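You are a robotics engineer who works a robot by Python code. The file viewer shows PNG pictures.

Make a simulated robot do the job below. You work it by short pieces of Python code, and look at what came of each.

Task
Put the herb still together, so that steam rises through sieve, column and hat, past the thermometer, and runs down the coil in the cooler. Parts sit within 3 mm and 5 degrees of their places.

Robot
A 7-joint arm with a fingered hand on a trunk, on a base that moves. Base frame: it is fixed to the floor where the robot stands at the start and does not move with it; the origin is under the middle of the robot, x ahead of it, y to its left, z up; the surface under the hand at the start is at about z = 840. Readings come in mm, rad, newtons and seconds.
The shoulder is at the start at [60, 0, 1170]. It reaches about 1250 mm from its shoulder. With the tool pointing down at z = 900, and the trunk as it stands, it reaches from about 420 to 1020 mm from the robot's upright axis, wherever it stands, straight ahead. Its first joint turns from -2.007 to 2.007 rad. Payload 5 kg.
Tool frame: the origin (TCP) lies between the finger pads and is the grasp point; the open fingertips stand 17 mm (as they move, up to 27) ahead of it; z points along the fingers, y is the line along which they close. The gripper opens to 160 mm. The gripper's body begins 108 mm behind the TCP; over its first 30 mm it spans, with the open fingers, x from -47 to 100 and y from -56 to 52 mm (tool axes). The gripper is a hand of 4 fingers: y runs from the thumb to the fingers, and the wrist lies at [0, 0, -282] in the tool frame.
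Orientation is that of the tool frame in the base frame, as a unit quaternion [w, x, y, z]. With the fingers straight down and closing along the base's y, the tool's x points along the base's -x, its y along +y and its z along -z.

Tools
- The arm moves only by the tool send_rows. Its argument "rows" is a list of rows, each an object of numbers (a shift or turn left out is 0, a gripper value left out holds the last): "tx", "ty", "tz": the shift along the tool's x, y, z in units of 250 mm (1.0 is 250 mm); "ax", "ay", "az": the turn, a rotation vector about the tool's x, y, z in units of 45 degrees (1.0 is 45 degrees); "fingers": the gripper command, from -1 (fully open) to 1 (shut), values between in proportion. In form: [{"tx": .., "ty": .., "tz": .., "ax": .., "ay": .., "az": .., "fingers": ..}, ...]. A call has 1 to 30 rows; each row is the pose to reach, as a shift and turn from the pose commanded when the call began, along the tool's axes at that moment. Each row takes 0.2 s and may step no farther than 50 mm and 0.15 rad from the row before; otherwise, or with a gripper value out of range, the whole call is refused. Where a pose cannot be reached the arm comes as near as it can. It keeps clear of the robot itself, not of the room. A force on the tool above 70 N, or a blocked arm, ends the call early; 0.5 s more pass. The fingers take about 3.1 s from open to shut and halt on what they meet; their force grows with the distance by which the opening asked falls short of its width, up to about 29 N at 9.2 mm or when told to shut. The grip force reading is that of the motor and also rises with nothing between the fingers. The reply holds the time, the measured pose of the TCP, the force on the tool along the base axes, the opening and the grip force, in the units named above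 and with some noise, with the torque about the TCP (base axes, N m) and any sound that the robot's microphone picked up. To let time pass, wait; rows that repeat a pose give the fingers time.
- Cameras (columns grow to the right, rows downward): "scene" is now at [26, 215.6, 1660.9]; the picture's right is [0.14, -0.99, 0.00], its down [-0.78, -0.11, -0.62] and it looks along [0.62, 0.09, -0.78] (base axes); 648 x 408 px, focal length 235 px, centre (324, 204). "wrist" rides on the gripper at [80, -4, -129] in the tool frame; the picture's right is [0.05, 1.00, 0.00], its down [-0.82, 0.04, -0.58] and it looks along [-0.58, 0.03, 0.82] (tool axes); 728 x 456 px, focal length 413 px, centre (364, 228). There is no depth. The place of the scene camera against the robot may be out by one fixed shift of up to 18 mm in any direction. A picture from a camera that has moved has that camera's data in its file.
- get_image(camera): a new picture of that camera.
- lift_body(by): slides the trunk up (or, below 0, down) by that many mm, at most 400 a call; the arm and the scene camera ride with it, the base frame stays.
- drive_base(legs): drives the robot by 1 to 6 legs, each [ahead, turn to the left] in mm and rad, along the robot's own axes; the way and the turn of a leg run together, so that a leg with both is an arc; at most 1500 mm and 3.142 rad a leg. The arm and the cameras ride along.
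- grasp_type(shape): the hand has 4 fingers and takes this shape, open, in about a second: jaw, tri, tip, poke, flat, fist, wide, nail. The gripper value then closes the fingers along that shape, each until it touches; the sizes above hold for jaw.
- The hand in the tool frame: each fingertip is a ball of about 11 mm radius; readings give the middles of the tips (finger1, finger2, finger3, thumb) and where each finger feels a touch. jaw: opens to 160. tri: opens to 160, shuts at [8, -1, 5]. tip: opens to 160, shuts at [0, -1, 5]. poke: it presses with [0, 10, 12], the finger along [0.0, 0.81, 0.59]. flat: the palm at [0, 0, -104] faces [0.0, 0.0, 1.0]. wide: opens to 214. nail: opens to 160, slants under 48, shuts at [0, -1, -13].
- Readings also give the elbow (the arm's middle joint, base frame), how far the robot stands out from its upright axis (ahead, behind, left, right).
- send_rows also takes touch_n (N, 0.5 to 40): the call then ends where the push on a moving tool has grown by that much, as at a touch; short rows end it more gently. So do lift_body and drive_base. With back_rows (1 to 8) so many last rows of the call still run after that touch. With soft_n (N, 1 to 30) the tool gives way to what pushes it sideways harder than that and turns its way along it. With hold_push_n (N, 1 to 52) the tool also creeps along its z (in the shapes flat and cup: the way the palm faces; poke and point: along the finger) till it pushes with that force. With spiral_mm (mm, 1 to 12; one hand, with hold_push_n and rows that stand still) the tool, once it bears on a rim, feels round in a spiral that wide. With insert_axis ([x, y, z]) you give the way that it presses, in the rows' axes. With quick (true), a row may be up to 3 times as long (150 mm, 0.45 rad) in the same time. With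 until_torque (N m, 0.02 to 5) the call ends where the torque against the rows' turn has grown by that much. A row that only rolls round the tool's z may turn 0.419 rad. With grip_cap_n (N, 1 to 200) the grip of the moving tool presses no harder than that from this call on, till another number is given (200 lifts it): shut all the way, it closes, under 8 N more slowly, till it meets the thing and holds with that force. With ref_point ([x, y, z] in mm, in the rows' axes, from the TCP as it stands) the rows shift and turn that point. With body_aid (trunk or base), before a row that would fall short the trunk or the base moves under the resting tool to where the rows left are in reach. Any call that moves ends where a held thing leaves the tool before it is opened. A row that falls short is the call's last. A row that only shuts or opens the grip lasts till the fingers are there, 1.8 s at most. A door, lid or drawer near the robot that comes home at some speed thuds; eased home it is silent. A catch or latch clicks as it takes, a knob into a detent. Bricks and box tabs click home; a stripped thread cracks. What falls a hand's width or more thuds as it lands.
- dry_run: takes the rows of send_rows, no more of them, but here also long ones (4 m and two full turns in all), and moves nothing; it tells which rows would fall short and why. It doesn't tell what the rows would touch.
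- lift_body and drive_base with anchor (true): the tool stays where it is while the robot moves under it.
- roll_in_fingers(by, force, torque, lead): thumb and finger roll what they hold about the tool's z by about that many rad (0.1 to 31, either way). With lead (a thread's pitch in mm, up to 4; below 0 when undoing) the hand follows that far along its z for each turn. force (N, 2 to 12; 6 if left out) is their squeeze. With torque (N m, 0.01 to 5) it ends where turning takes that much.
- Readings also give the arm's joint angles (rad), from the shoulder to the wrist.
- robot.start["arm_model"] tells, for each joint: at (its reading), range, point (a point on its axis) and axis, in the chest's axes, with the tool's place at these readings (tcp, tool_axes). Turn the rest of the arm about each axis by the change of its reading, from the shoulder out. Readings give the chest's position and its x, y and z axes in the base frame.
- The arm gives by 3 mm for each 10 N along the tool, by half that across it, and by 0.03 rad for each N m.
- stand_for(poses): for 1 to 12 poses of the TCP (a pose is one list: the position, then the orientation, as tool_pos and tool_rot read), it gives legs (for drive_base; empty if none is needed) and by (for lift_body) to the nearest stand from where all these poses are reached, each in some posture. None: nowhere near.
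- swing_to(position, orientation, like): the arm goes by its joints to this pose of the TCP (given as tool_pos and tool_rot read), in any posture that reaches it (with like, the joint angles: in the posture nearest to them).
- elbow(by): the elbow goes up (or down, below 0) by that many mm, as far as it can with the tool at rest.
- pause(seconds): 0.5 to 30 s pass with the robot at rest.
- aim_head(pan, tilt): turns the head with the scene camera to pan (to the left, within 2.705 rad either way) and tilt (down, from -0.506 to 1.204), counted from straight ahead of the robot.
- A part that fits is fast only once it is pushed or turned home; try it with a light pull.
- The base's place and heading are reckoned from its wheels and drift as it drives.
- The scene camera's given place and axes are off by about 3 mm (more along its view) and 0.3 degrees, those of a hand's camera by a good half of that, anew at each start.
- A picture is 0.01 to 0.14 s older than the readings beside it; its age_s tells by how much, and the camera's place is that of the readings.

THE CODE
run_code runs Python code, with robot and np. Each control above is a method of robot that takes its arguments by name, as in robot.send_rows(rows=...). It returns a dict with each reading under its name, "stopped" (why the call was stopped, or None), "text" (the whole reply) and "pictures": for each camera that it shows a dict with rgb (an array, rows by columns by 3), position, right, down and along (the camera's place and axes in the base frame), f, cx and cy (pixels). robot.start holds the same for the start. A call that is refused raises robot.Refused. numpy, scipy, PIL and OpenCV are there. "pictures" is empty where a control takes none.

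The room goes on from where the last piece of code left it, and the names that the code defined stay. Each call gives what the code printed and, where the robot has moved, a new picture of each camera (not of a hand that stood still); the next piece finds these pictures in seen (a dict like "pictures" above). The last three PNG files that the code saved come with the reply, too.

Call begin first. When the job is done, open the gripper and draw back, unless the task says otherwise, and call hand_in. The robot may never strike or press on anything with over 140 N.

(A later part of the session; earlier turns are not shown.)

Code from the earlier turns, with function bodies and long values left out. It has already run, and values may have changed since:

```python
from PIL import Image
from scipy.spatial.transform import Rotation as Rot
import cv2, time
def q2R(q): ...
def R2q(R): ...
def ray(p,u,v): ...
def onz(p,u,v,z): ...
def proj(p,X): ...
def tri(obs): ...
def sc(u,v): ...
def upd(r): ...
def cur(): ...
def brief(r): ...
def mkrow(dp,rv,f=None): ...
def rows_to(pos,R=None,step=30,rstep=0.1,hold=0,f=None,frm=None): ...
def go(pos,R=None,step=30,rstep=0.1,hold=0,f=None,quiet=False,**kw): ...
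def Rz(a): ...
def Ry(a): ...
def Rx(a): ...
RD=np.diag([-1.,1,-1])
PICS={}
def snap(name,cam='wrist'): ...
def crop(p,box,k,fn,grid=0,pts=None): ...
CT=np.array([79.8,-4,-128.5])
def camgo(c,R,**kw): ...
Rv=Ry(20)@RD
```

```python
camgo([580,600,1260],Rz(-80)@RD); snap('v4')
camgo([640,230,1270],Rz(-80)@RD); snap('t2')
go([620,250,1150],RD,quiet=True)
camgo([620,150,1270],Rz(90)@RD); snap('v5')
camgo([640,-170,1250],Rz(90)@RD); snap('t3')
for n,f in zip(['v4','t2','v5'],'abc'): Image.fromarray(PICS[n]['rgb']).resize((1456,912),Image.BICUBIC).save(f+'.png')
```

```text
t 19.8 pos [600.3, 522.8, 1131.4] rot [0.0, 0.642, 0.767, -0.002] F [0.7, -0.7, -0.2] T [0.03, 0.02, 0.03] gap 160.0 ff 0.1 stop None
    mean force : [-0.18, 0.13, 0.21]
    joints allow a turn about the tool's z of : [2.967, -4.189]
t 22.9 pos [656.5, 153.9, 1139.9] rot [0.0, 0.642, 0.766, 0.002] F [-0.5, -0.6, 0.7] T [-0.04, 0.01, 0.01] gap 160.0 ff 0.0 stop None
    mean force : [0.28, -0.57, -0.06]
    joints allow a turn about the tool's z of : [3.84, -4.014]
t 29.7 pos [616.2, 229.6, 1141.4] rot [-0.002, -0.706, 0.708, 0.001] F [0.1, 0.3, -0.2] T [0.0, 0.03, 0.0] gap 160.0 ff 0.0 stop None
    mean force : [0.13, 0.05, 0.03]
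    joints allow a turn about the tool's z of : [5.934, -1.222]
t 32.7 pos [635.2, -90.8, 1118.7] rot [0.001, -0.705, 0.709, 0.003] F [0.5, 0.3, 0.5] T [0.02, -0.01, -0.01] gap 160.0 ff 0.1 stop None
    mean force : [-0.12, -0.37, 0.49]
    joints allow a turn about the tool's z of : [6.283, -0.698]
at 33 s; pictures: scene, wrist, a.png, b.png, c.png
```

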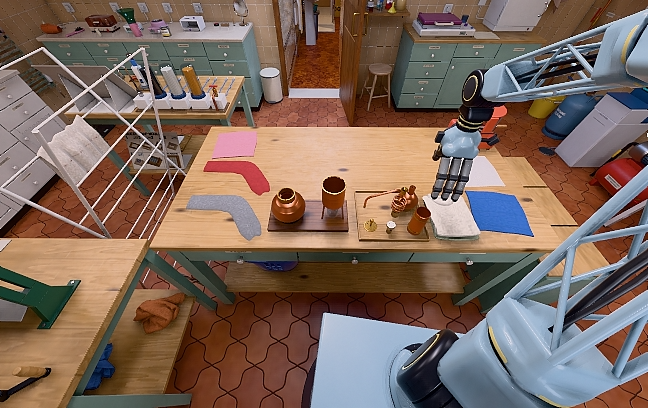

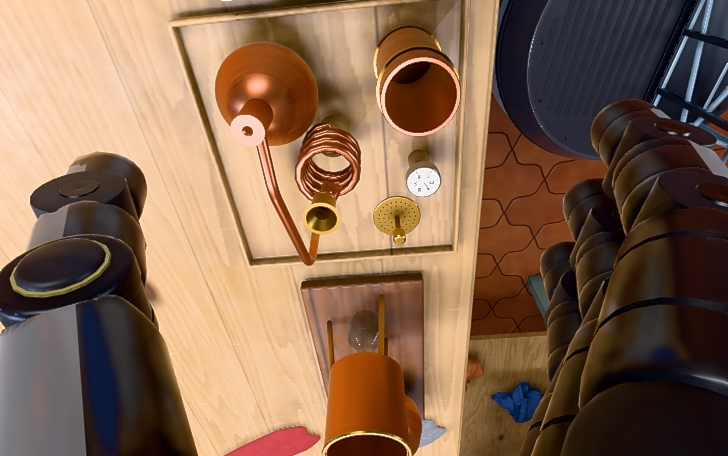

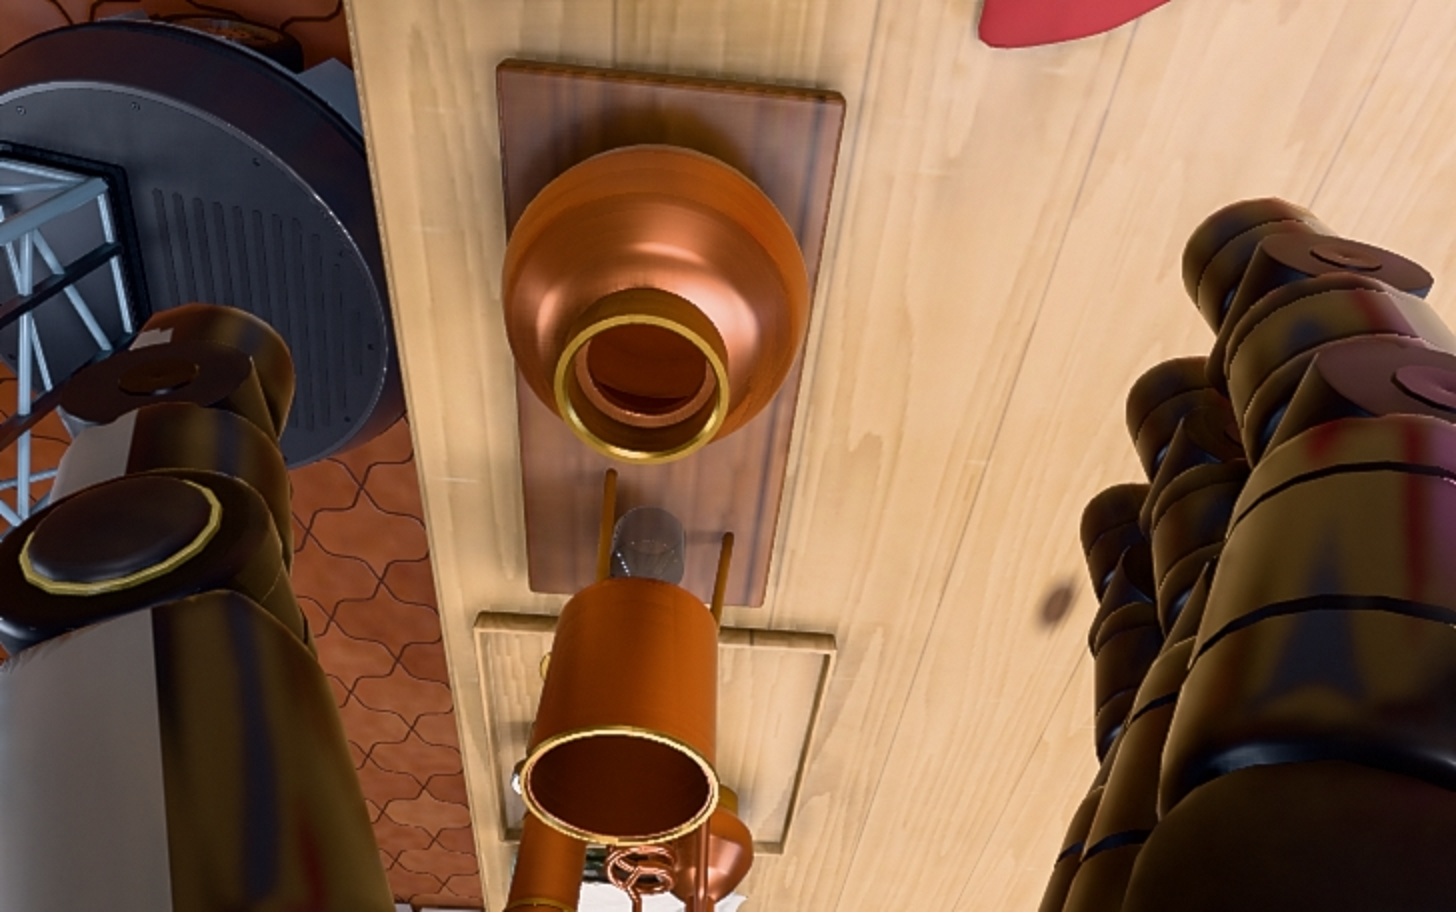

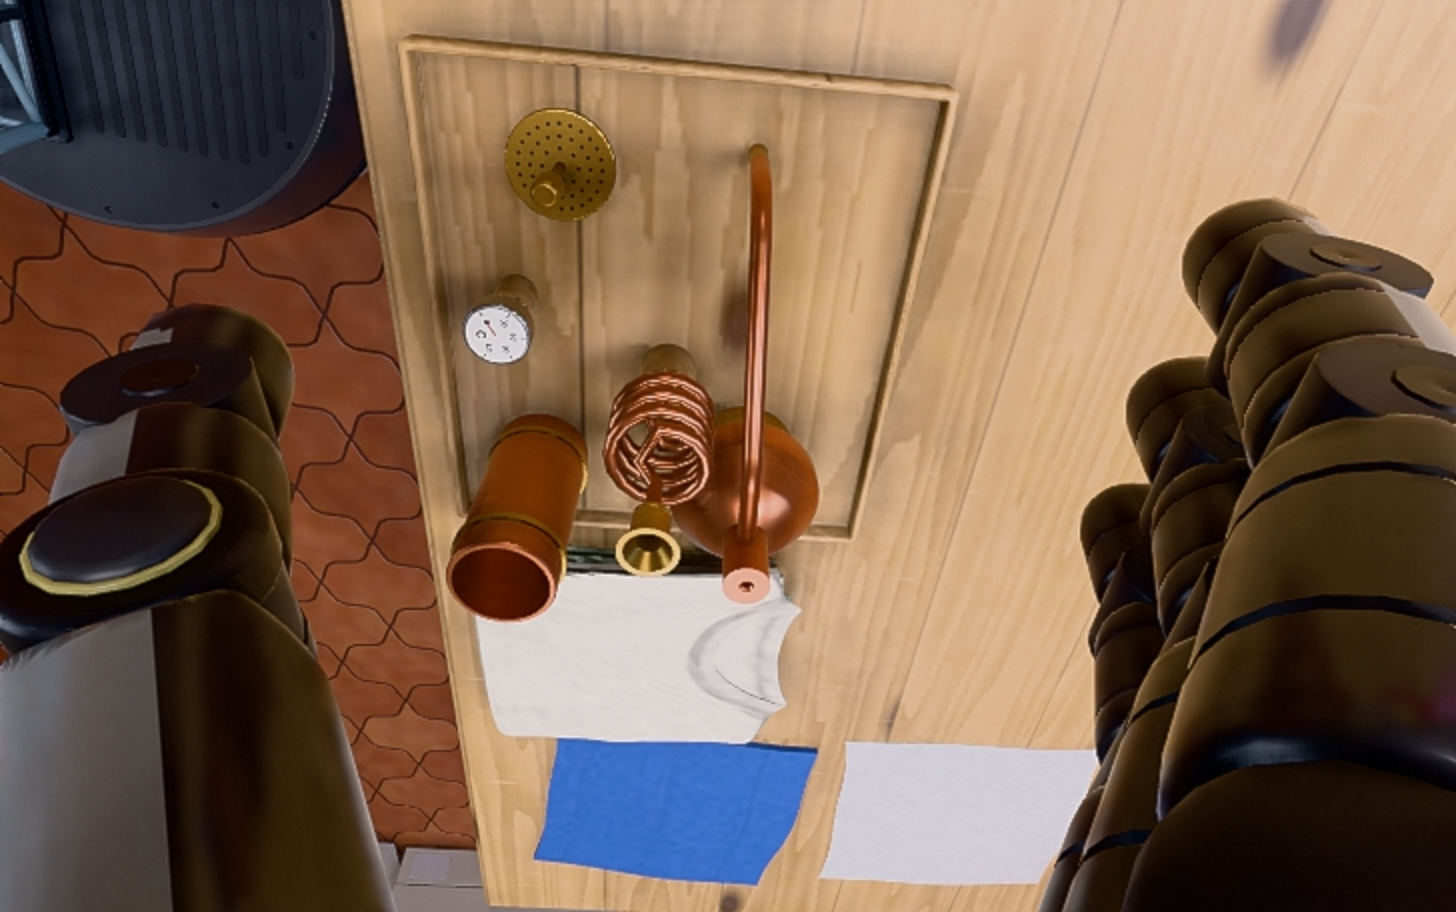

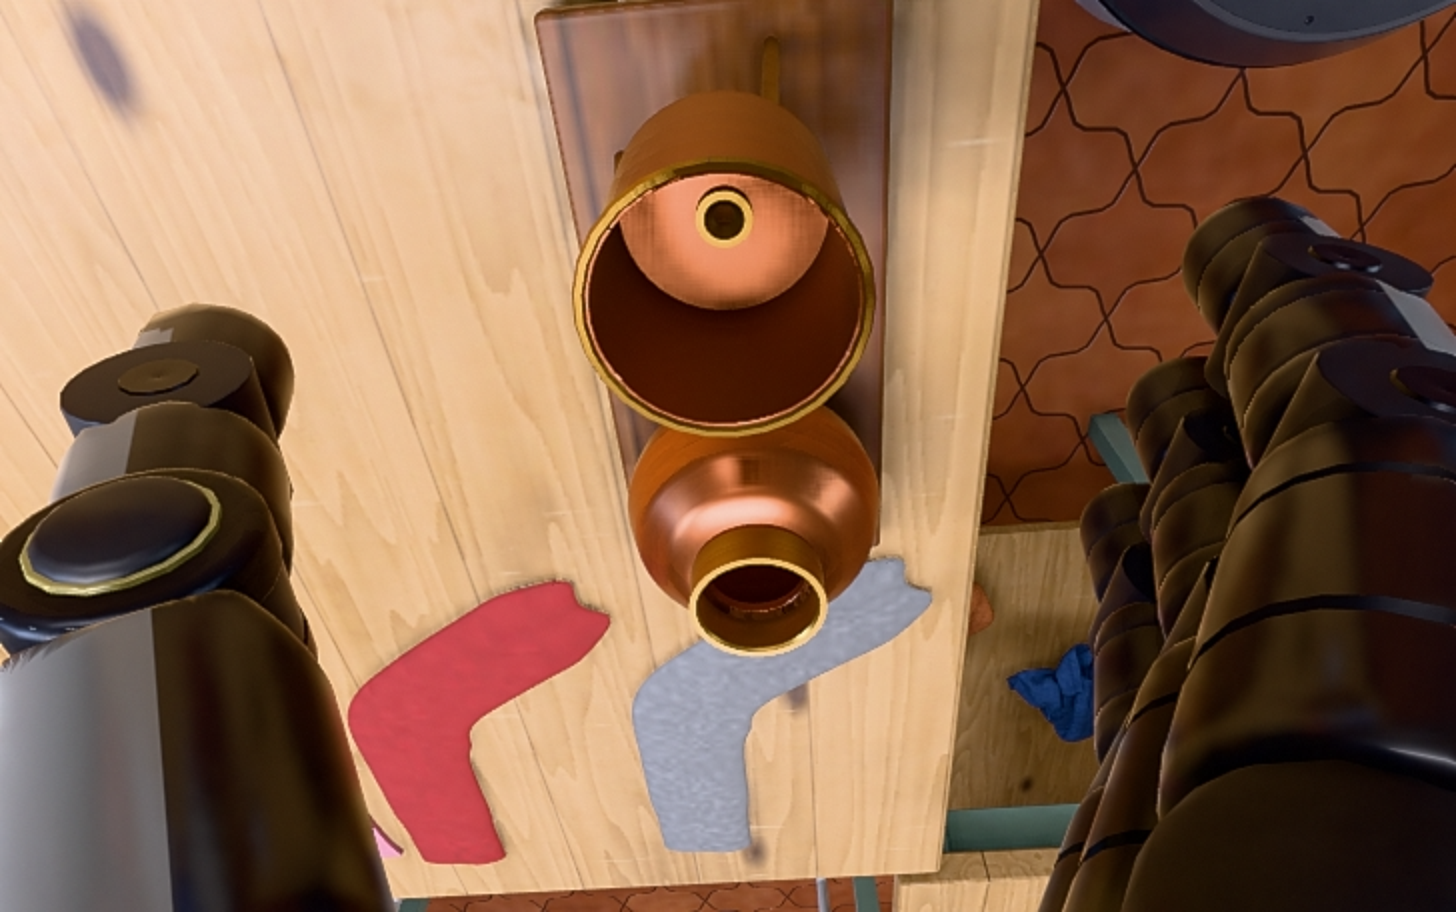

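```python
P=PICS
def T(name,*obs):
    X,res=tri([(P[n],u,v) for n,u,v in obs]); print(name,X,[tuple(r) for r in res]); return X
T('pot rim',('W0',447,200),('p1',344,99),('v1',501,176),('v2',486,213),('v4',320.5,194),('v5',379,303))
T('cooler rim',('c1',329,118),('v1',237,233),('v3',315,295),('v4',310.5,393),('v5',362,149))
T('cooler hole',('c1',337,122),('v5',362,108))
T('funnel',('t1',310,213),('t2',324,275.5),('t3',321,219),('v3',322,440))
T('hat top',('t1',265.5,238),('t2',373,293),('t3',247,131),('v3',360,433))
T('hat spout',('t1',437.5,154),('t2',379,75),('v1',166,176),('v2',126,140))
T('col top',('t1',214.5,107.5),('t2',251,291),('t3',420,96),('v3',269,431))
T('thermo',('t1',350.5,60),('t2',248,167),('t3',423,182),('v3',267,340))
T('sieve top',('t1',430.5,81.5),('t2',272,97),('t3',399.5,239),('v1',89,103.5),('v2',15,84))
T('sieve',('t1',425,67),('t2',280,82),('t3',397,216),('v1',114,87),('v2',42,49))
crop('t3',(190,10,480,280),4,'a.png',grid=20)
crop('t2',(200,40,430,320),4,'b.png',grid=20)
crop('v3',(235,310,405,456),7,'c.png',grid=20)
```

```text
pot rim [588.61 434.57 986.12] [(np.float64(1.8), np.float64(-0.1)), (np.float64(0.5), np.float64(1.9)), (np.float64(-1.0), np.float64(1.5)), (np.float64(3.2), np.float64(-1.6)), (np.float64(2.5), np.float64(2.9)), (np.float64(3.1), np.float64(-1.4))]
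cooler rim [ 612.66  254.69 1034.84] [(np.float64(2.6), np.float64(4.3)), (np.float64(-0.3), np.float64(0.5)), (np.float64(0.9), np.float64(2.0)), (np.float64(0.4), np.float64(-1.1)), (np.float64(5.8), np.float64(-1.2))]
cooler hole [614.87 254.56 963.84] [(np.float64(0.1), np.float64(2.0)), (np.float64(1.8), np.float64(-0.1))]
funnel [ 659.23   -7.17 1004.66] [(np.float64(0.4), np.float64(0.2)), (np.float64(1.8), np.float64(-0.5)), (np.float64(5.2), np.float64(-1.0)), (np.float64(1.6), np.float64(1.2))]
hat top [714.75 -54.44 965.21] [(np.float64(0.4), np.float64(-0.2)), (np.float64(1.6), np.float64(-0.7)), (np.float64(5.0), np.float64(-1.3)), (np.float64(1.3), np.float64(1.7))]
hat spout [677.75 121.9  847.56] [(np.float64(1.1), np.float64(0.6)), (np.float64(-1.3), np.float64(3.2)), (np.float64(-0.2), np.float64(-0.3)), (np.float64(2.6), np.float64(-0.4))]
col top [593.6  -83.21 960.99] [(np.float64(0.7), np.float64(1.0)), (np.float64(2.2), np.float64(-0.7)), (np.float64(4.7), np.float64(-0.7)), (np.float64(0.2), np.float64(0.5))]
thermo [569.33  20.74 894.87] [(np.float64(0.8), np.float64(0.7)), (np.float64(2.6), np.float64(0.1)), (np.float64(4.2), np.float64(-0.3)), (np.float64(0.7), np.float64(0.2))]
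sieve top [584.97  93.72 891.24] [(np.float64(0.0), np.float64(-0.3)), (np.float64(2.0), np.float64(2.0)), (np.float64(3.7), np.float64(-0.1)), (np.float64(1.2), np.float64(1.0)), (np.float64(2.9), np.float64(1.3))]
sieve [584.22  94.   846.43] [(np.float64(-0.3), np.float64(0.5)), (np.float64(1.1), np.float64(2.4)), (np.float64(3.8), np.float64(-0.0)), (np.float64(1.3), np.float64(1.2)), (np.float64(3.5), np.float64(1.0))]
at 33 s; pictures: a.png, b.png, c.png
```

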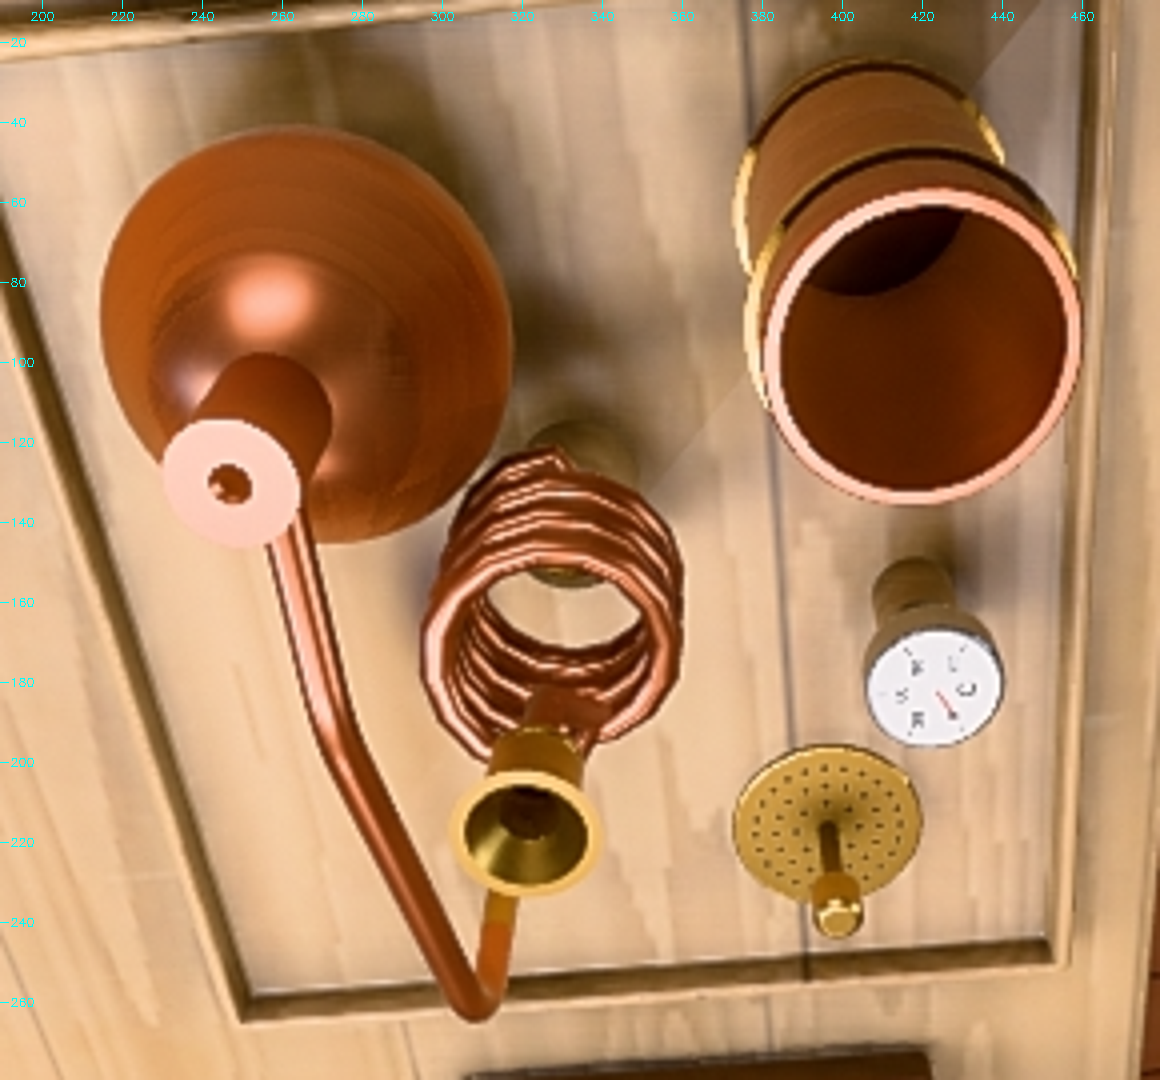

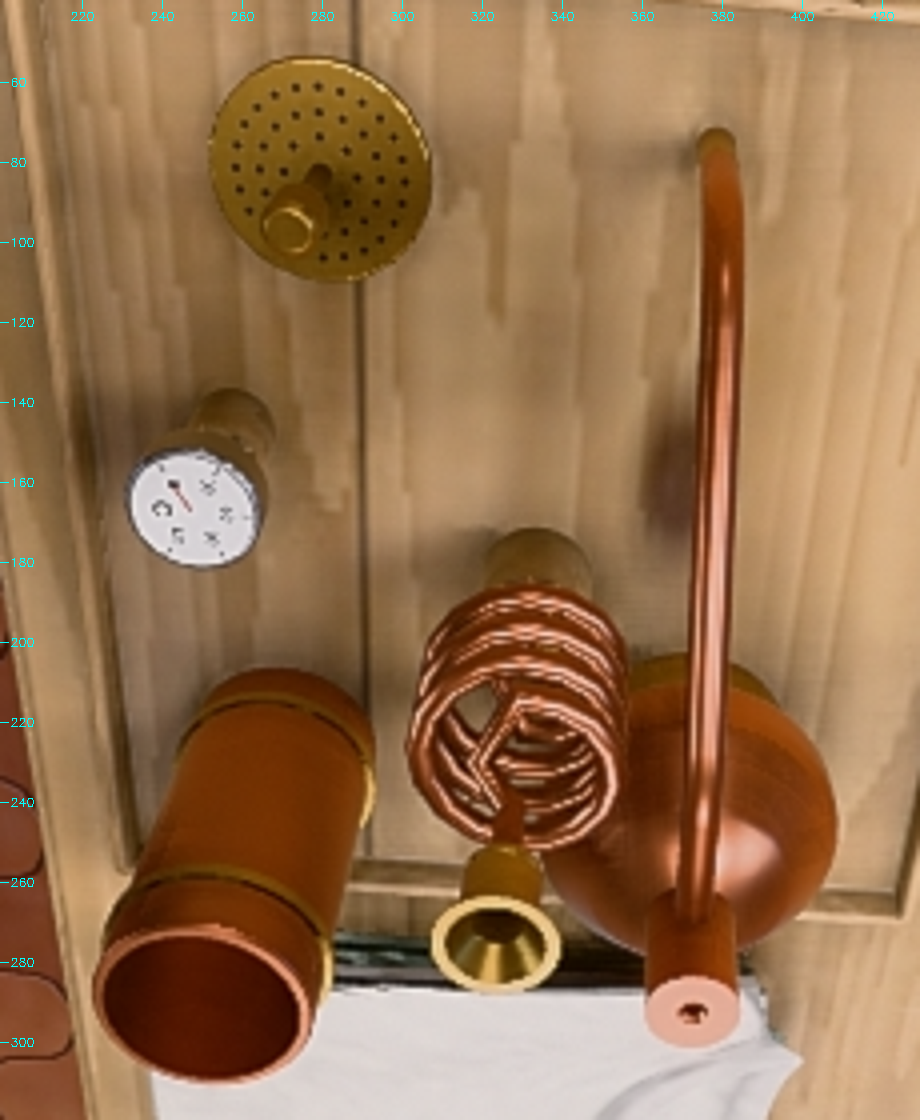

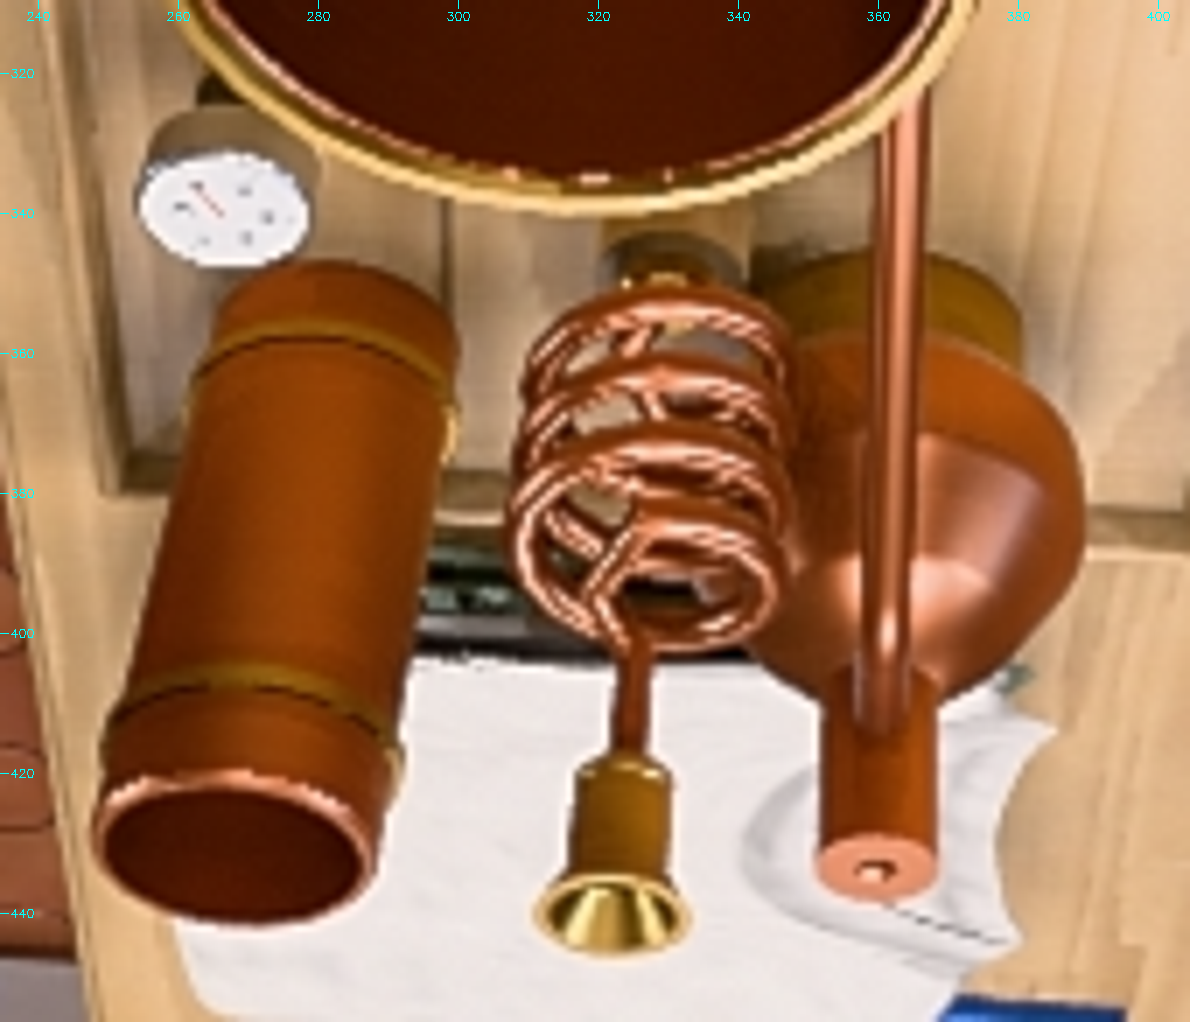

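```python
R=Rz(90)@Ry(-35)@RD
c=np.array([640,-350,1060.])
print(c-R@CT)
print(robot.dry_run(rows=rows_to(c-R@CT,R))['text'])
R2=Rz(0)@Ry(-30)@RD
c2=np.array([370,20,1070.])
print(c2-R2@CT)
print(robot.dry_run(rows=rows_to(c2-R2@CT,R2,step=60,rstep=0.2))['text'])
```

```text
[ 636.   -210.93 1000.51]
every row is in reach
fingertips at the last pose, as now bent (base frame): [[547.0, -232.0, 980.0], [547.0, -208.0, 997.0], [547.0, -183.0, 1014.0], [729.0, -208.0, 999.0]]
[503.36  24.   998.62]
would fall short: row 8, 9 (row 8: joint 4 at its end (1 is at the shoulder); short by 12.0 mm and 0.087 rad; the last pose is in reach with the trunk moved by -150.0 mm; with body_aid the robot looks for a place from which the rows are in reach)
fingertips at the last pose, as now bent (base frame): [[480.0, 114.0, 979.0], [506.0, 114.0, 994.0], [532.0, 114.0, 1009.0], [505.0, -68.0, 996.0]]
at 33 s; pictures: scene, wrist
```

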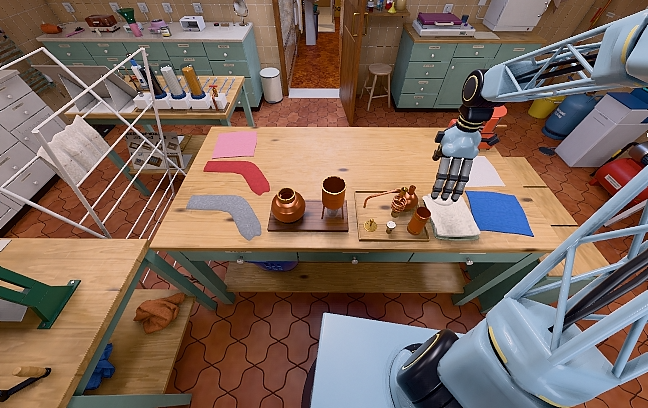

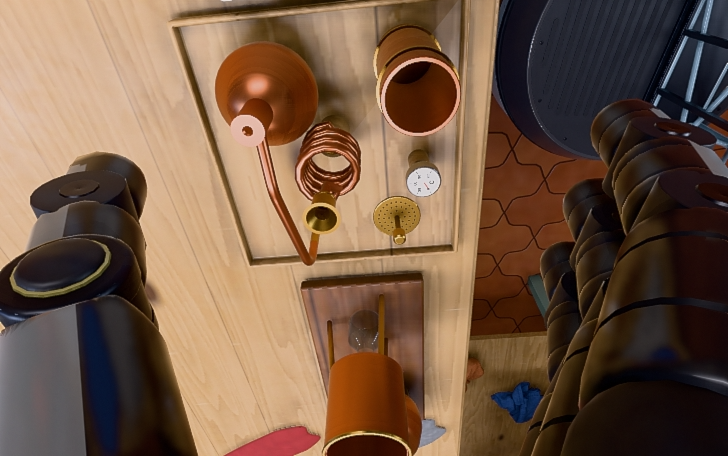

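```python
go([636,-230,1120],quiet=True)
R=Rz(90)@Ry(-40)@RD
camgo([640,-350,1020.],R); snap('t4')
R=Rz(45)@Ry(-40)@RD
go([560,-230,1040],R,quiet=True)
camgo([410,-200,1010.],R); snap('t5')
def big(n,f,flip=True):
    a=PICS[n]['rgb']
    Image.fromarray(a).resize((1456,912),Image.BICUBIC).save(f)
big('t4','a.png');big('t5','b.png')
```

```text
t 36.1 pos [636.6, -206.7, 973.1] rot [-0.243, 0.665, -0.664, -0.241] F [-0.3, -0.3, -0.7] T [0.02, -0.02, -0.02] gap 160.0 ff 0.0 stop None
    mean force : [0.5, -0.38, -0.06]
    joints allow a turn about the tool's z of : [6.283, -0.175]
t 40.2 pos [509.9, -95.2, 963.9] rot [0.318, -0.36, 0.867, 0.13] F [0.6, 0.3, -0.2] T [0.02, -0.01, 0.0] gap 160.0 ff 0.1 stop None
    mean force : [0.14, 0.69, -0.19]
    joints allow a turn about the tool's z of : [6.283, -1.222]
at 40 s; pictures: scene, wrist, a.png, b.png
```

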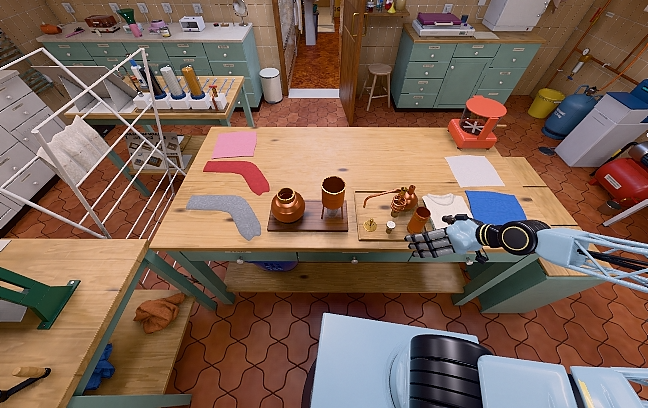

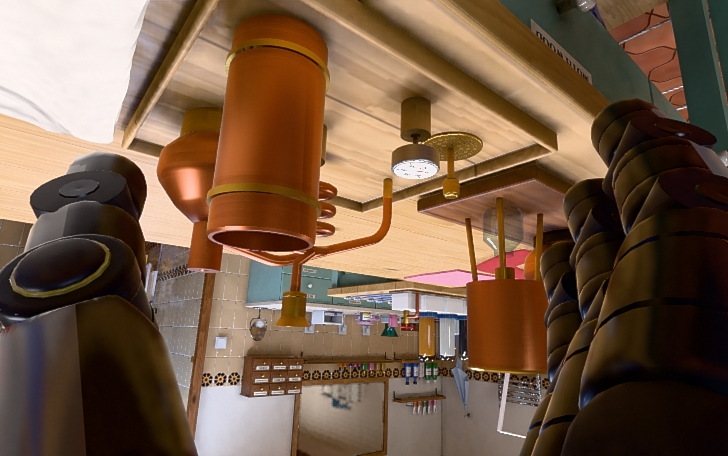

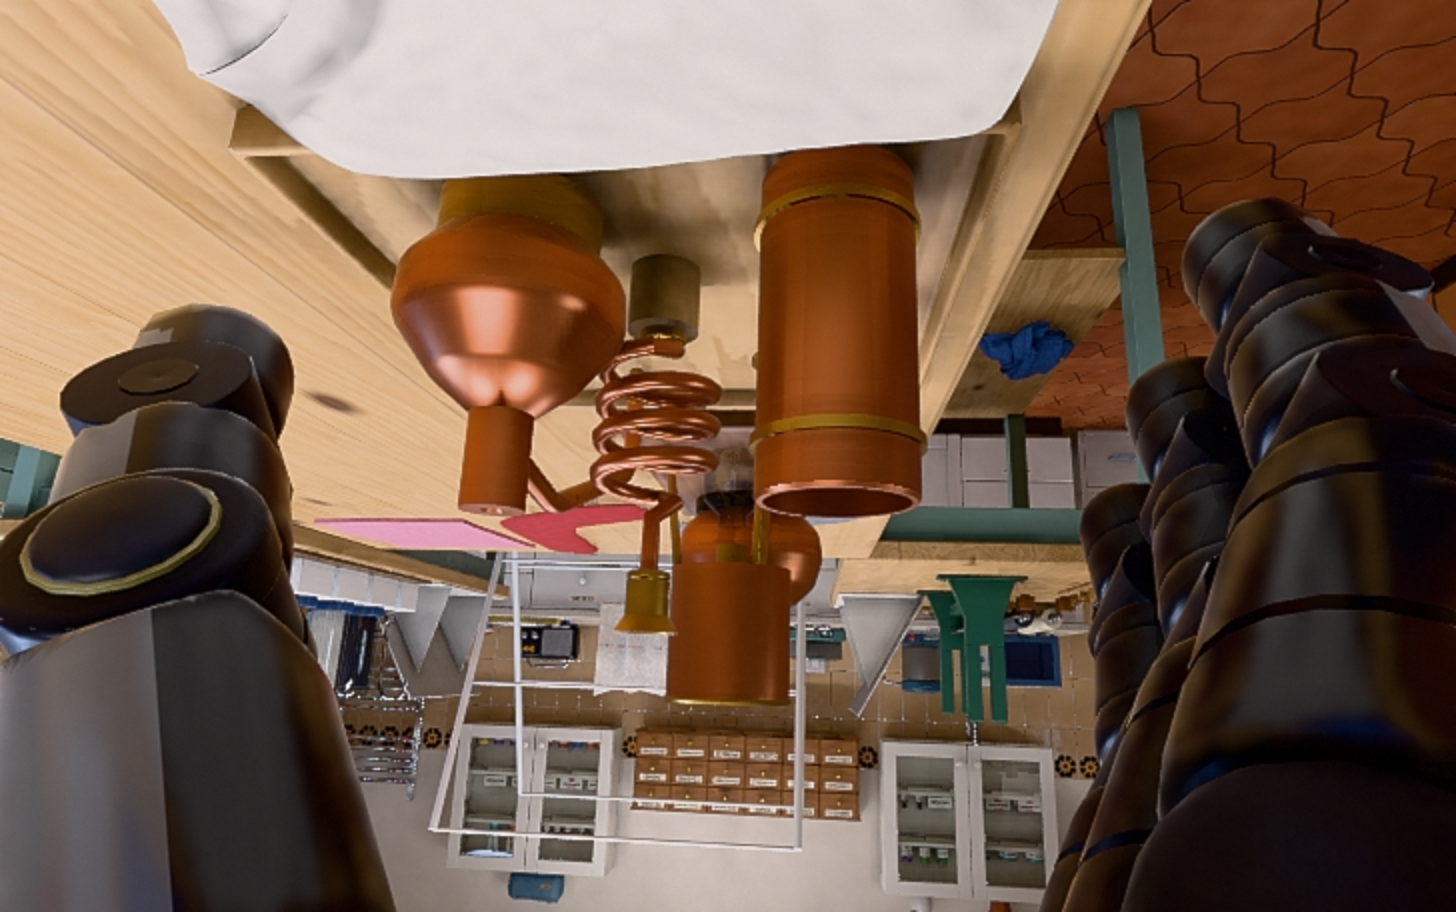

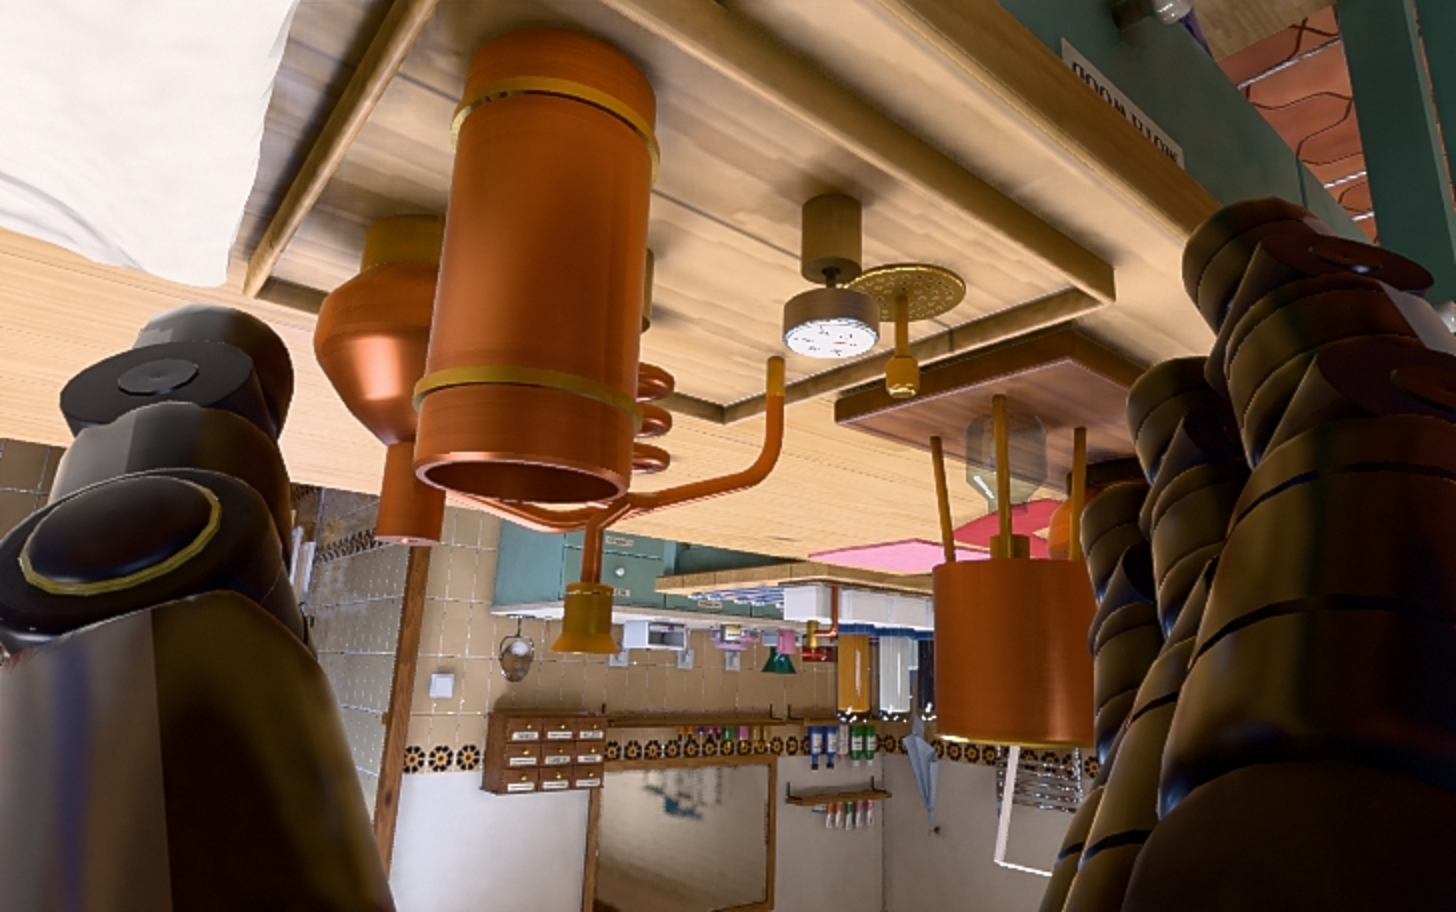

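```python
p0,R0=cur()
go(p0+[-30,-30,40],quiet=True)
go([520,-100,1130],Rz(20)@Ry(-20)@RD,quiet=True)
go([570,60,1130],RD)
from scipy.optimize import least_squares
from scipy import ndimage as ndi
CAL={'x':np.zeros(6)}
def cam(p,x=None,e=None):
    if isinstance(p,str): p=PICS[p]
    if x is None: x=CAL['x']
    if p['f']<300: x=np.zeros(6)
    Rc=np.stack([p['right'],p['down'],p['along']],1).astype(float)
    U,_,Vt=np.linalg.svd(Rc); Rc=U@Vt
    pos=np.array(p['position'],float)+Rc@x[:3]
    Rc=Rc@Rot.from_rotvec(x[3:6]/1000).as_matrix()
    if e is not None:
        pos=pos+e[:3]; Rc=Rot.from_rotvec(e[3:6]/1000).as_matrix()@Rc
    q=dict(p); q.update(position=pos,right=Rc[:,0],down=Rc[:,1],along=Rc[:,2]); return q
PTS={'funnel':[('t1',310,213.3),('t2',323.7,275.7),('t3',321.3,218.3),('v3',322.3,440.5)],
'hat top':[('t1',265.5,238),('t2',373,293),('t3',247.4,131),('v3',359.6,434)],
'col top':[('t1',214.5,108),('t2',250.7,290.7),('t3',420.5,96.3),('v3',268.5,431)],
'thermo':[('t1',350.5,60),('t2',248.3,166.7),('t3',423.5,181.5),('v3',267,340),('t5',415.5,169)],
'sieve top':[('t1',430.8,81.8),('t2',271.5,97),('t3',399.3,239.3),('v1',89,103.5),('v2',15,84)],
'pot':[('W0',447,200),('p1',344,99),('v1',501,176),('v2',486,213),('v4',320.5,194),('v5',379,303)],
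'hole':[('c1',337,122),('v5',362,108)]}
names=list(PTS)
def res(z):
    out=[]
    for i,n in enumerate(names):
        for im,u,v in PTS[n]: out+=list(proj(cam(im,z[:6]),z[6+3*i:9+3*i])-[u,v])
    return np.r_[out,z[:3]/2,z[3:6]/4]
z0=np.r_[np.zeros(6),np.concatenate([tri([(P[a],u,v) for a,u,v in PTS[n]])[0] for n in names])]
s=least_squares(res,z0,loss='soft_l1')
print(s.x[:6],np.std(s.fun)); CAL['x']=s.x[:6]
for i,n in enumerate(names): print(n,s.x[6+3*i:9+3*i])
print(s.fun)
```

```text
t 46.2 pos [570.1, 58.4, 1130.4] rot [0.003, 0.002, 1.0, 0.0] F [0.3, 0.0, -0.5] T [0.0, -0.01, 0.02] gap 160.0 ff 0.1 stop None
    joints allow a turn about the tool's z of : [4.363, -2.618]
[ 1.79  0.63  0.46 -1.01  1.33 -1.97] 0.7603591703919276
funnel [ 660.18   -6.12 1005.65]
hat top [715.41 -52.77 966.89]
col top [594.47 -81.79 962.35]
thermo [570.13  21.38 896.1 ]
sieve top [585.46  95.06 892.3 ]
pot [588.7  436.11 987.43]
hole [614.33 256.43 961.76]
[-1.22  0.33  0.57 -1.77  0.31  0.25 -0.38  0.27 -0.7   0.26  0.24 -1.56  0.31  0.06  0.18  0.57 -0.69  0.52  0.56 -1.44  0.19  0.15 -1.05  0.06 -0.78  0.57
  0.45 -0.76  0.68  0.35 -1.02 -0.26 -0.23  0.01 -0.82 -0.84  0.62 -0.41  1.24  0.21 -0.7   0.04  0.71  0.53  1.38 -0.09 -0.42  0.17 -1.16  1.52  2.75 -0.97
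 -0.03  0.77  0.38 -0.27 -0.01 -0.29 -0.33  0.01  0.89  0.31  0.23 -0.25  0.33 -0.49]
at 46 s; pictures: scene, wrist
```

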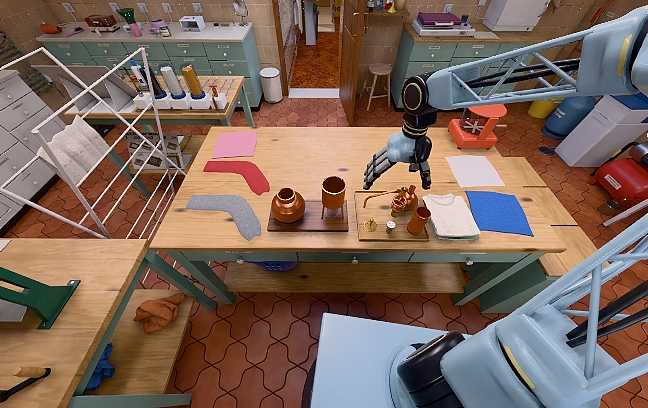

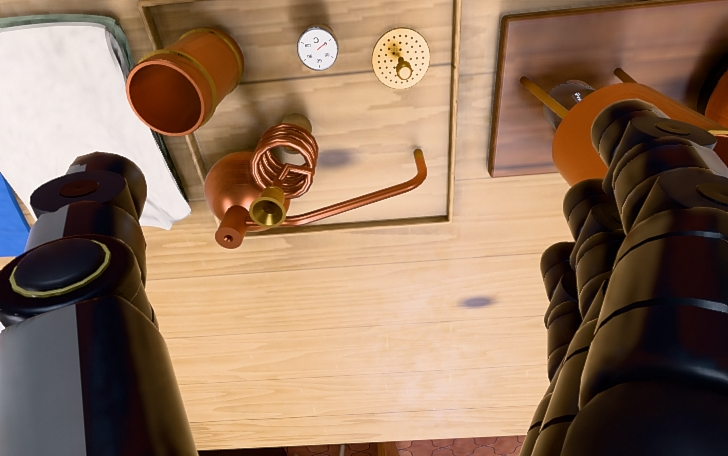

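```python
PICS['t6']=seen['wrist']; PICS['t6']['tool']=cur()
def crop(p,box,k,fn,grid=0,pts=None):
    if isinstance(p,str): p=PICS[p]
    x0,y0,x1,y1=[int(b) for b in box]
    im=np.array(Image.fromarray(p['rgb']).crop((x0,y0,x1,y1)).resize(((x1-x0)*k,(y1-y0)*k),Image.BICUBIC))
    if grid:
        for x in range((x0//grid+1)*grid,x1,grid):
            X=int((x-x0)*k); cv2.line(im,(X,0),(X,8),(0,255,255),1); cv2.putText(im,str(x),(X-12,20),0,0.4,(0,255,255),1)
        for y in range((y0//grid+1)*grid,y1,grid):
            Y=int((y-y0)*k); cv2.line(im,(0,Y),(8,Y),(0,255,255),1); cv2.putText(im,str(y),(10,Y+4),0,0.4,(0,255,255),1)
    if pts is not None:
        for u,v in pts:
            if abs(u)<5000 and abs(v)<5000: cv2.circle(im,(int(round((u-x0)*k-0.5)),int(round((v-y0)*k-0.5))),1,(0,255,0),-1)
    if fn: Image.fromarray(im).save(fn)
    return im
def circ(c,r,n=72,Rm=None):
    a=np.arange(n)*2*np.pi/n
    d=np.stack([r*np.cos(a),r*np.sin(a),0*a],1)
    if Rm is not None: d=d@Rm.T
    return np.array(c,float)+d
def edges(p,c,r,w=2.5,n=72,sign=0,Rm=None,thr=4):
    uv=proj(p,circ(c,r,n,Rm)); t=np.roll(uv,-1,0)-np.roll(uv,1,0); nn=np.stack([t[:,1],-t[:,0]],1); nn/=np.linalg.norm(nn,axis=1)[:,None]
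    if np.sum(nn*(uv-uv.mean(0)))<0: nn=-nn
    ss=np.arange(-w-0.5,w+0.51,0.25); img=p['rgb'].astype(float); out=[]
    for i in range(n):
        q=uv[i]+ss[:,None]*nn[i]
        if q.min()<2 or q[:,0].max()>img.shape[1]-2 or q[:,1].max()>img.shape[0]-2: continue
        tt=np.array([-nn[i,1],nn[i,0]])
        v=sum(np.stack([ndi.map_coordinates(img[...,k],[q[:,1]+o*tt[1]-0.5,q[:,0]+o*tt[0]-0.5],order=1) for k in range(3)],1) for o in(-0.7,0,0.7))/3
        d=v[4:]-v[:-4]; g=np.linalg.norm(d,axis=1)
        if sign: g=g*(np.sign(d.sum(1))==sign)
        j=np.argmax(g)
        if g[j]<thr*3 or j in(0,len(g)-1): continue
        lo,hi=max(0,j-3),min(len(g),j+4); ww=np.clip(g[lo:hi]-0.7*g[j],0,None)
        s0=(ww*ss[2:-2][lo:hi]).sum()/ww.sum()
        out.append((i*2*np.pi/n,*(uv[i]+s0*nn[i]),*nn[i]))
    return np.array(out).reshape(-1,5)
def eres(p,c,r,E,Rm=None):
    d=np.stack([r*np.cos(E[:,0]),r*np.sin(E[:,0]),0*E[:,0]],1)
    if Rm is not None: d=d@Rm.T
    return np.sum((proj(p,np.array(c)+d)-E[:,1:3])*E[:,3:5],1)
def montage(ims,fn,cols=3):
    h=max(i.shape[0] for i in ims);w=max(i.shape[1] for i in ims);rows=(len(ims)+cols-1)//cols
    M=np.zeros((h*rows,w*cols,3),np.uint8)
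    for k,i in enumerate(ims): M[k//cols*h:k//cols*h+i.shape[0],k%cols*w:k%cols*w+i.shape[1]]=i
    Image.fromarray(M).save(fn)
def overlay(views,circs,fn,size=440,cols=3,margin=8):
    ims=[]
    for n in views:
        p=cam(n); uv=np.concatenate([proj(p,circ(c[:3],c[3],48)) for c in circs])
        m=(uv.min(0)+uv.max(0))/2; h=int((uv.max(0)-uv.min(0)).max()/2+margin); k=max(1,size//(2*h))+1
        im=crop(p,(int(m[0])-h,int(m[1])-h,int(m[0])+h,int(m[1])+h),k,None,pts=uv)
        im=cv2.resize(im,(size,size),interpolation=cv2.INTER_AREA); cv2.putText(im,n,(5,20),0,0.6,(0,255,255),2); ims.append(im)
    montage(ims,fn,cols)
def rad(n,c,u,v): 
    X=onz(cam(n),u,v,c[2]); return np.linalg.norm(X[:2]-np.array(c[:2]))
pot=[588.7,436.1,987.4]
print('pot',rad('p1',pot,281.3,99),rad('p1',pot,406.5,99),rad('p1',pot,287.5,99),rad('p1',pot,400.5,99))
co=[613.5,256,1036]
print('cooler',rad('c1',co,240,118),rad('c1',co,418,118))
ho=[614.3,256.4,961.8]
print('hole',rad('c1',ho,321,122),rad('c1',ho,352.5,122),rad('c1',ho,325.8,122),rad('c1',ho,347.6,122))
ct=[594.5,-81.8,962.3]
print('col',rad('t3',ct,380.5,96),rad('t3',ct,460,96),rad('t3',ct,384.5,96),rad('t3',ct,456.5,96))
fu=[660.2,-6.1,1005.6]
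print('fun',rad('t3',fu,302.5,218),rad('t3',fu,340,218),rad('t3',fu,306,218),rad('t3',fu,336.5,218))
ht=[715.4,-52.8,966.9]
print('hat',rad('t3',ht,230,131),rad('t3',ht,264.5,131),rad('t3',ht,241.5,131),rad('t3',ht,253,131))
th=[570.1,21.4,896.1]
print('th',rad('t3',th,406,181.5),rad('t3',th,440.5,181.5))
si=[585.3,95.1,847]
print('si',rad('t3',si,372.5,216),rad('t3',si,420,216))
```

```text
pot 32.92970874377231 33.464940610365076 29.65777820136665 30.26756771028098
cooler 46.65242720018279 46.01741812785843
hole 11.088208977083614 10.820426465936483 7.755593846166692 7.410083462490824
col 27.74980827843736 27.187118288157855 24.98765452907662 24.767309831121146
fun 13.46661714452724 13.03946483508298 10.996673794295573 10.568029040971156
hat 12.62598787728171 11.97459899098843 4.427408653778449 3.772859169623811
th 17.674546933335666 15.741444999815984
si 29.48495686901183 25.98057536421569
at 46 s; pictures: none, as the robot has not moved
```

```python
C={'pot_o':([588.7,436.1,987.4,33.2],['W0','p1','v1','v2','v4','v5'],-1),
   'pot_i':([588.7,436.1,987.4,30.0],['W0','p1','v1','v2','v4','v5'],1),
   'hole_o':([614.3,256.4,961.8,11],['c1','v5'],-1),
   'hole_i':([614.3,256.4,961.8,7.6],['c1','v5'],1),
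   'col_o':([594.5,-81.8,962.3,27.5],['t1','t2','t3','t6','t4','t5'],0),
   'col_i':([594.5,-81.8,962.3,24.9],['t1','t2','t3','t6','t4','t5'],1),
   'fun_o':([660.2,-6.1,1005.6,13.2],['t1','t2','t3','t6','v3'],0),
   'fun_i':([660.2,-6.1,1005.6,10.8],['t1','t2','t3','t6','v3'],1),
   'hat_o':([715.4,-52.8,966.9,12.3],['t1','t2','t3','t6','v3'],0),
   'th':([570.1,21.4,896.1,16.2],['t1','t2','t3','t6','v3','t5'],-1),
   'sieve':([585.3,95.1,847,27.7],['t1','t2','t3','t6','v1','v2'],0)}
grp={'pot_i':'pot_o','hole_i':'hole_o','col_i':'col_o','fun_i':'fun_o'}
val={k:np.array(v[0],float) for k,v in C.items()}
views=sorted({n for v in C.values() for n in v[1]})
ERR={n:np.zeros(6) for n in views}
def bundle(w):
    E={(k,n):edges(cam(n,None,ERR[n]),val[k][:3],val[k][3],w=w,sign=C[k][2]) for k in C for n in C[k][1]}
    ks=list(C)
    def unpack(z):
        v={k:z[6+4*i:10+4*i].copy() for i,k in enumerate(ks)}
        for a,b in grp.items(): v[a][:3]=v[b][:3]
        o=6+4*len(ks)
        return z[:6],v,{n:z[o+6*i:o+6*i+6] for i,n in enumerate(views)}
    def res(z):
        x,v,e=unpack(z); cs={n:cam(n,x,e[n]) for n in views}
        out=[eres(cs[n],v[k][:3],v[k][3],E[k,n]) for (k,n) in E]
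        return np.concatenate(out+[x[:3]/2*1.5,x[3:]/3*1.5]+[np.r_[e[n][:3]/0.3,e[n][3:]/1.0]*1.5 for n in views])
    z0=np.concatenate([CAL['x']]+[val[k] for k in ks]+[ERR[n] for n in views])
    def loss(s2):
        m=len(s2)-6-6*len(views); rho=np.zeros((3,len(s2)))
        a=0.25; t=1+s2[:m]/a
        rho[0,:m]=a*np.log(t);rho[1,:m]=1/t;rho[2,:m]=-1/(a*t*t)
        rho[0,m:]=s2[m:];rho[1,m:]=1
        return rho
    s=least_squares(res,z0,loss=loss,max_nfev=40)
    x,v,e=unpack(s.x); CAL['x']=x; val.update(v); ERR.update(e)
    print(x,np.median(np.abs(s.fun)))
for w in(2.5,2,1.5): bundle(w)
for k in val: print(k,val[k])
for n in views: print(n,ERR[n])
overlay(['W0','p1','v1','v2','v4','v5'],[val['pot_o'],val['pot_i']],'a.png')
overlay(['t1','t2','t3','t6','t4','t5'],[val['col_o'],val['col_i']],'b.png')
```

```text
[ 1.09 -0.81  1.5  -1.17  2.55 -1.09] 0.2929109787463253
[ 1.11 -0.89  1.54 -1.08  2.63 -0.44] 0.22709732418736633
[ 1.21 -0.9   1.41 -1.19  2.37 -0.44] 0.20601759155536864
pot_o [589.23 436.19 987.93  33.08]
pot_i [589.23 436.19 987.93  29.76]
hole_o [613.95 256.44 962.4   10.84]
hole_i [613.95 256.44 962.4    7.61]
col_o [594.48 -82.13 962.27  25.98]
col_i [594.48 -82.13 962.27  24.81]
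fun_o [ 660.31   -6.3  1004.82   13.6 ]
fun_i [ 660.31   -6.3  1004.82   10.82]
hat_o [715.51 -52.88 965.27  12.09]
th [570.58  21.73 895.06  15.77]
sieve [585.94  95.58 847.22  27.18]
W0 [-0.3   0.39 -0.09  0.97  0.95  0.83]
c1 [ 0.14  0.01  0.    0.04 -0.45  0.02]
p1 [-0.07 -0.28  0.09 -0.72  0.18  0.01]
t1 [ 0.21 -0.42  0.29 -0.96 -1.22 -1.  ]
t2 [ 0.14  0.23 -0.38  1.71 -0.26  0.52]
t3 [-0.06  0.18  0.16  0.82  0.08  0.37]
t4 [-0.06  0.01  0.04  0.04  0.06  0.18]
t5 [-0.02  0.05  0.05 -0.04 -0.02  0.16]
t6 [-0.25 -0.13 -0.24 -0.67  1.09 -0.25]
v1 [ 0.23 -0.07  0.03 -0.25 -0.82 -0.02]
v2 [ 0.06  0.08 -0.08  0.63  0.11  0.05]
v3 [-0.04 -0.03  0.17 -0.97  0.06 -0.27]
v4 [ 0.09  0.02 -0.02  0.11 -0.25  0.16]
v5 [-0.07 -0.04 -0.02 -0.16  0.22 -0.05]
at 46 s; pictures: a.png, b.png
```

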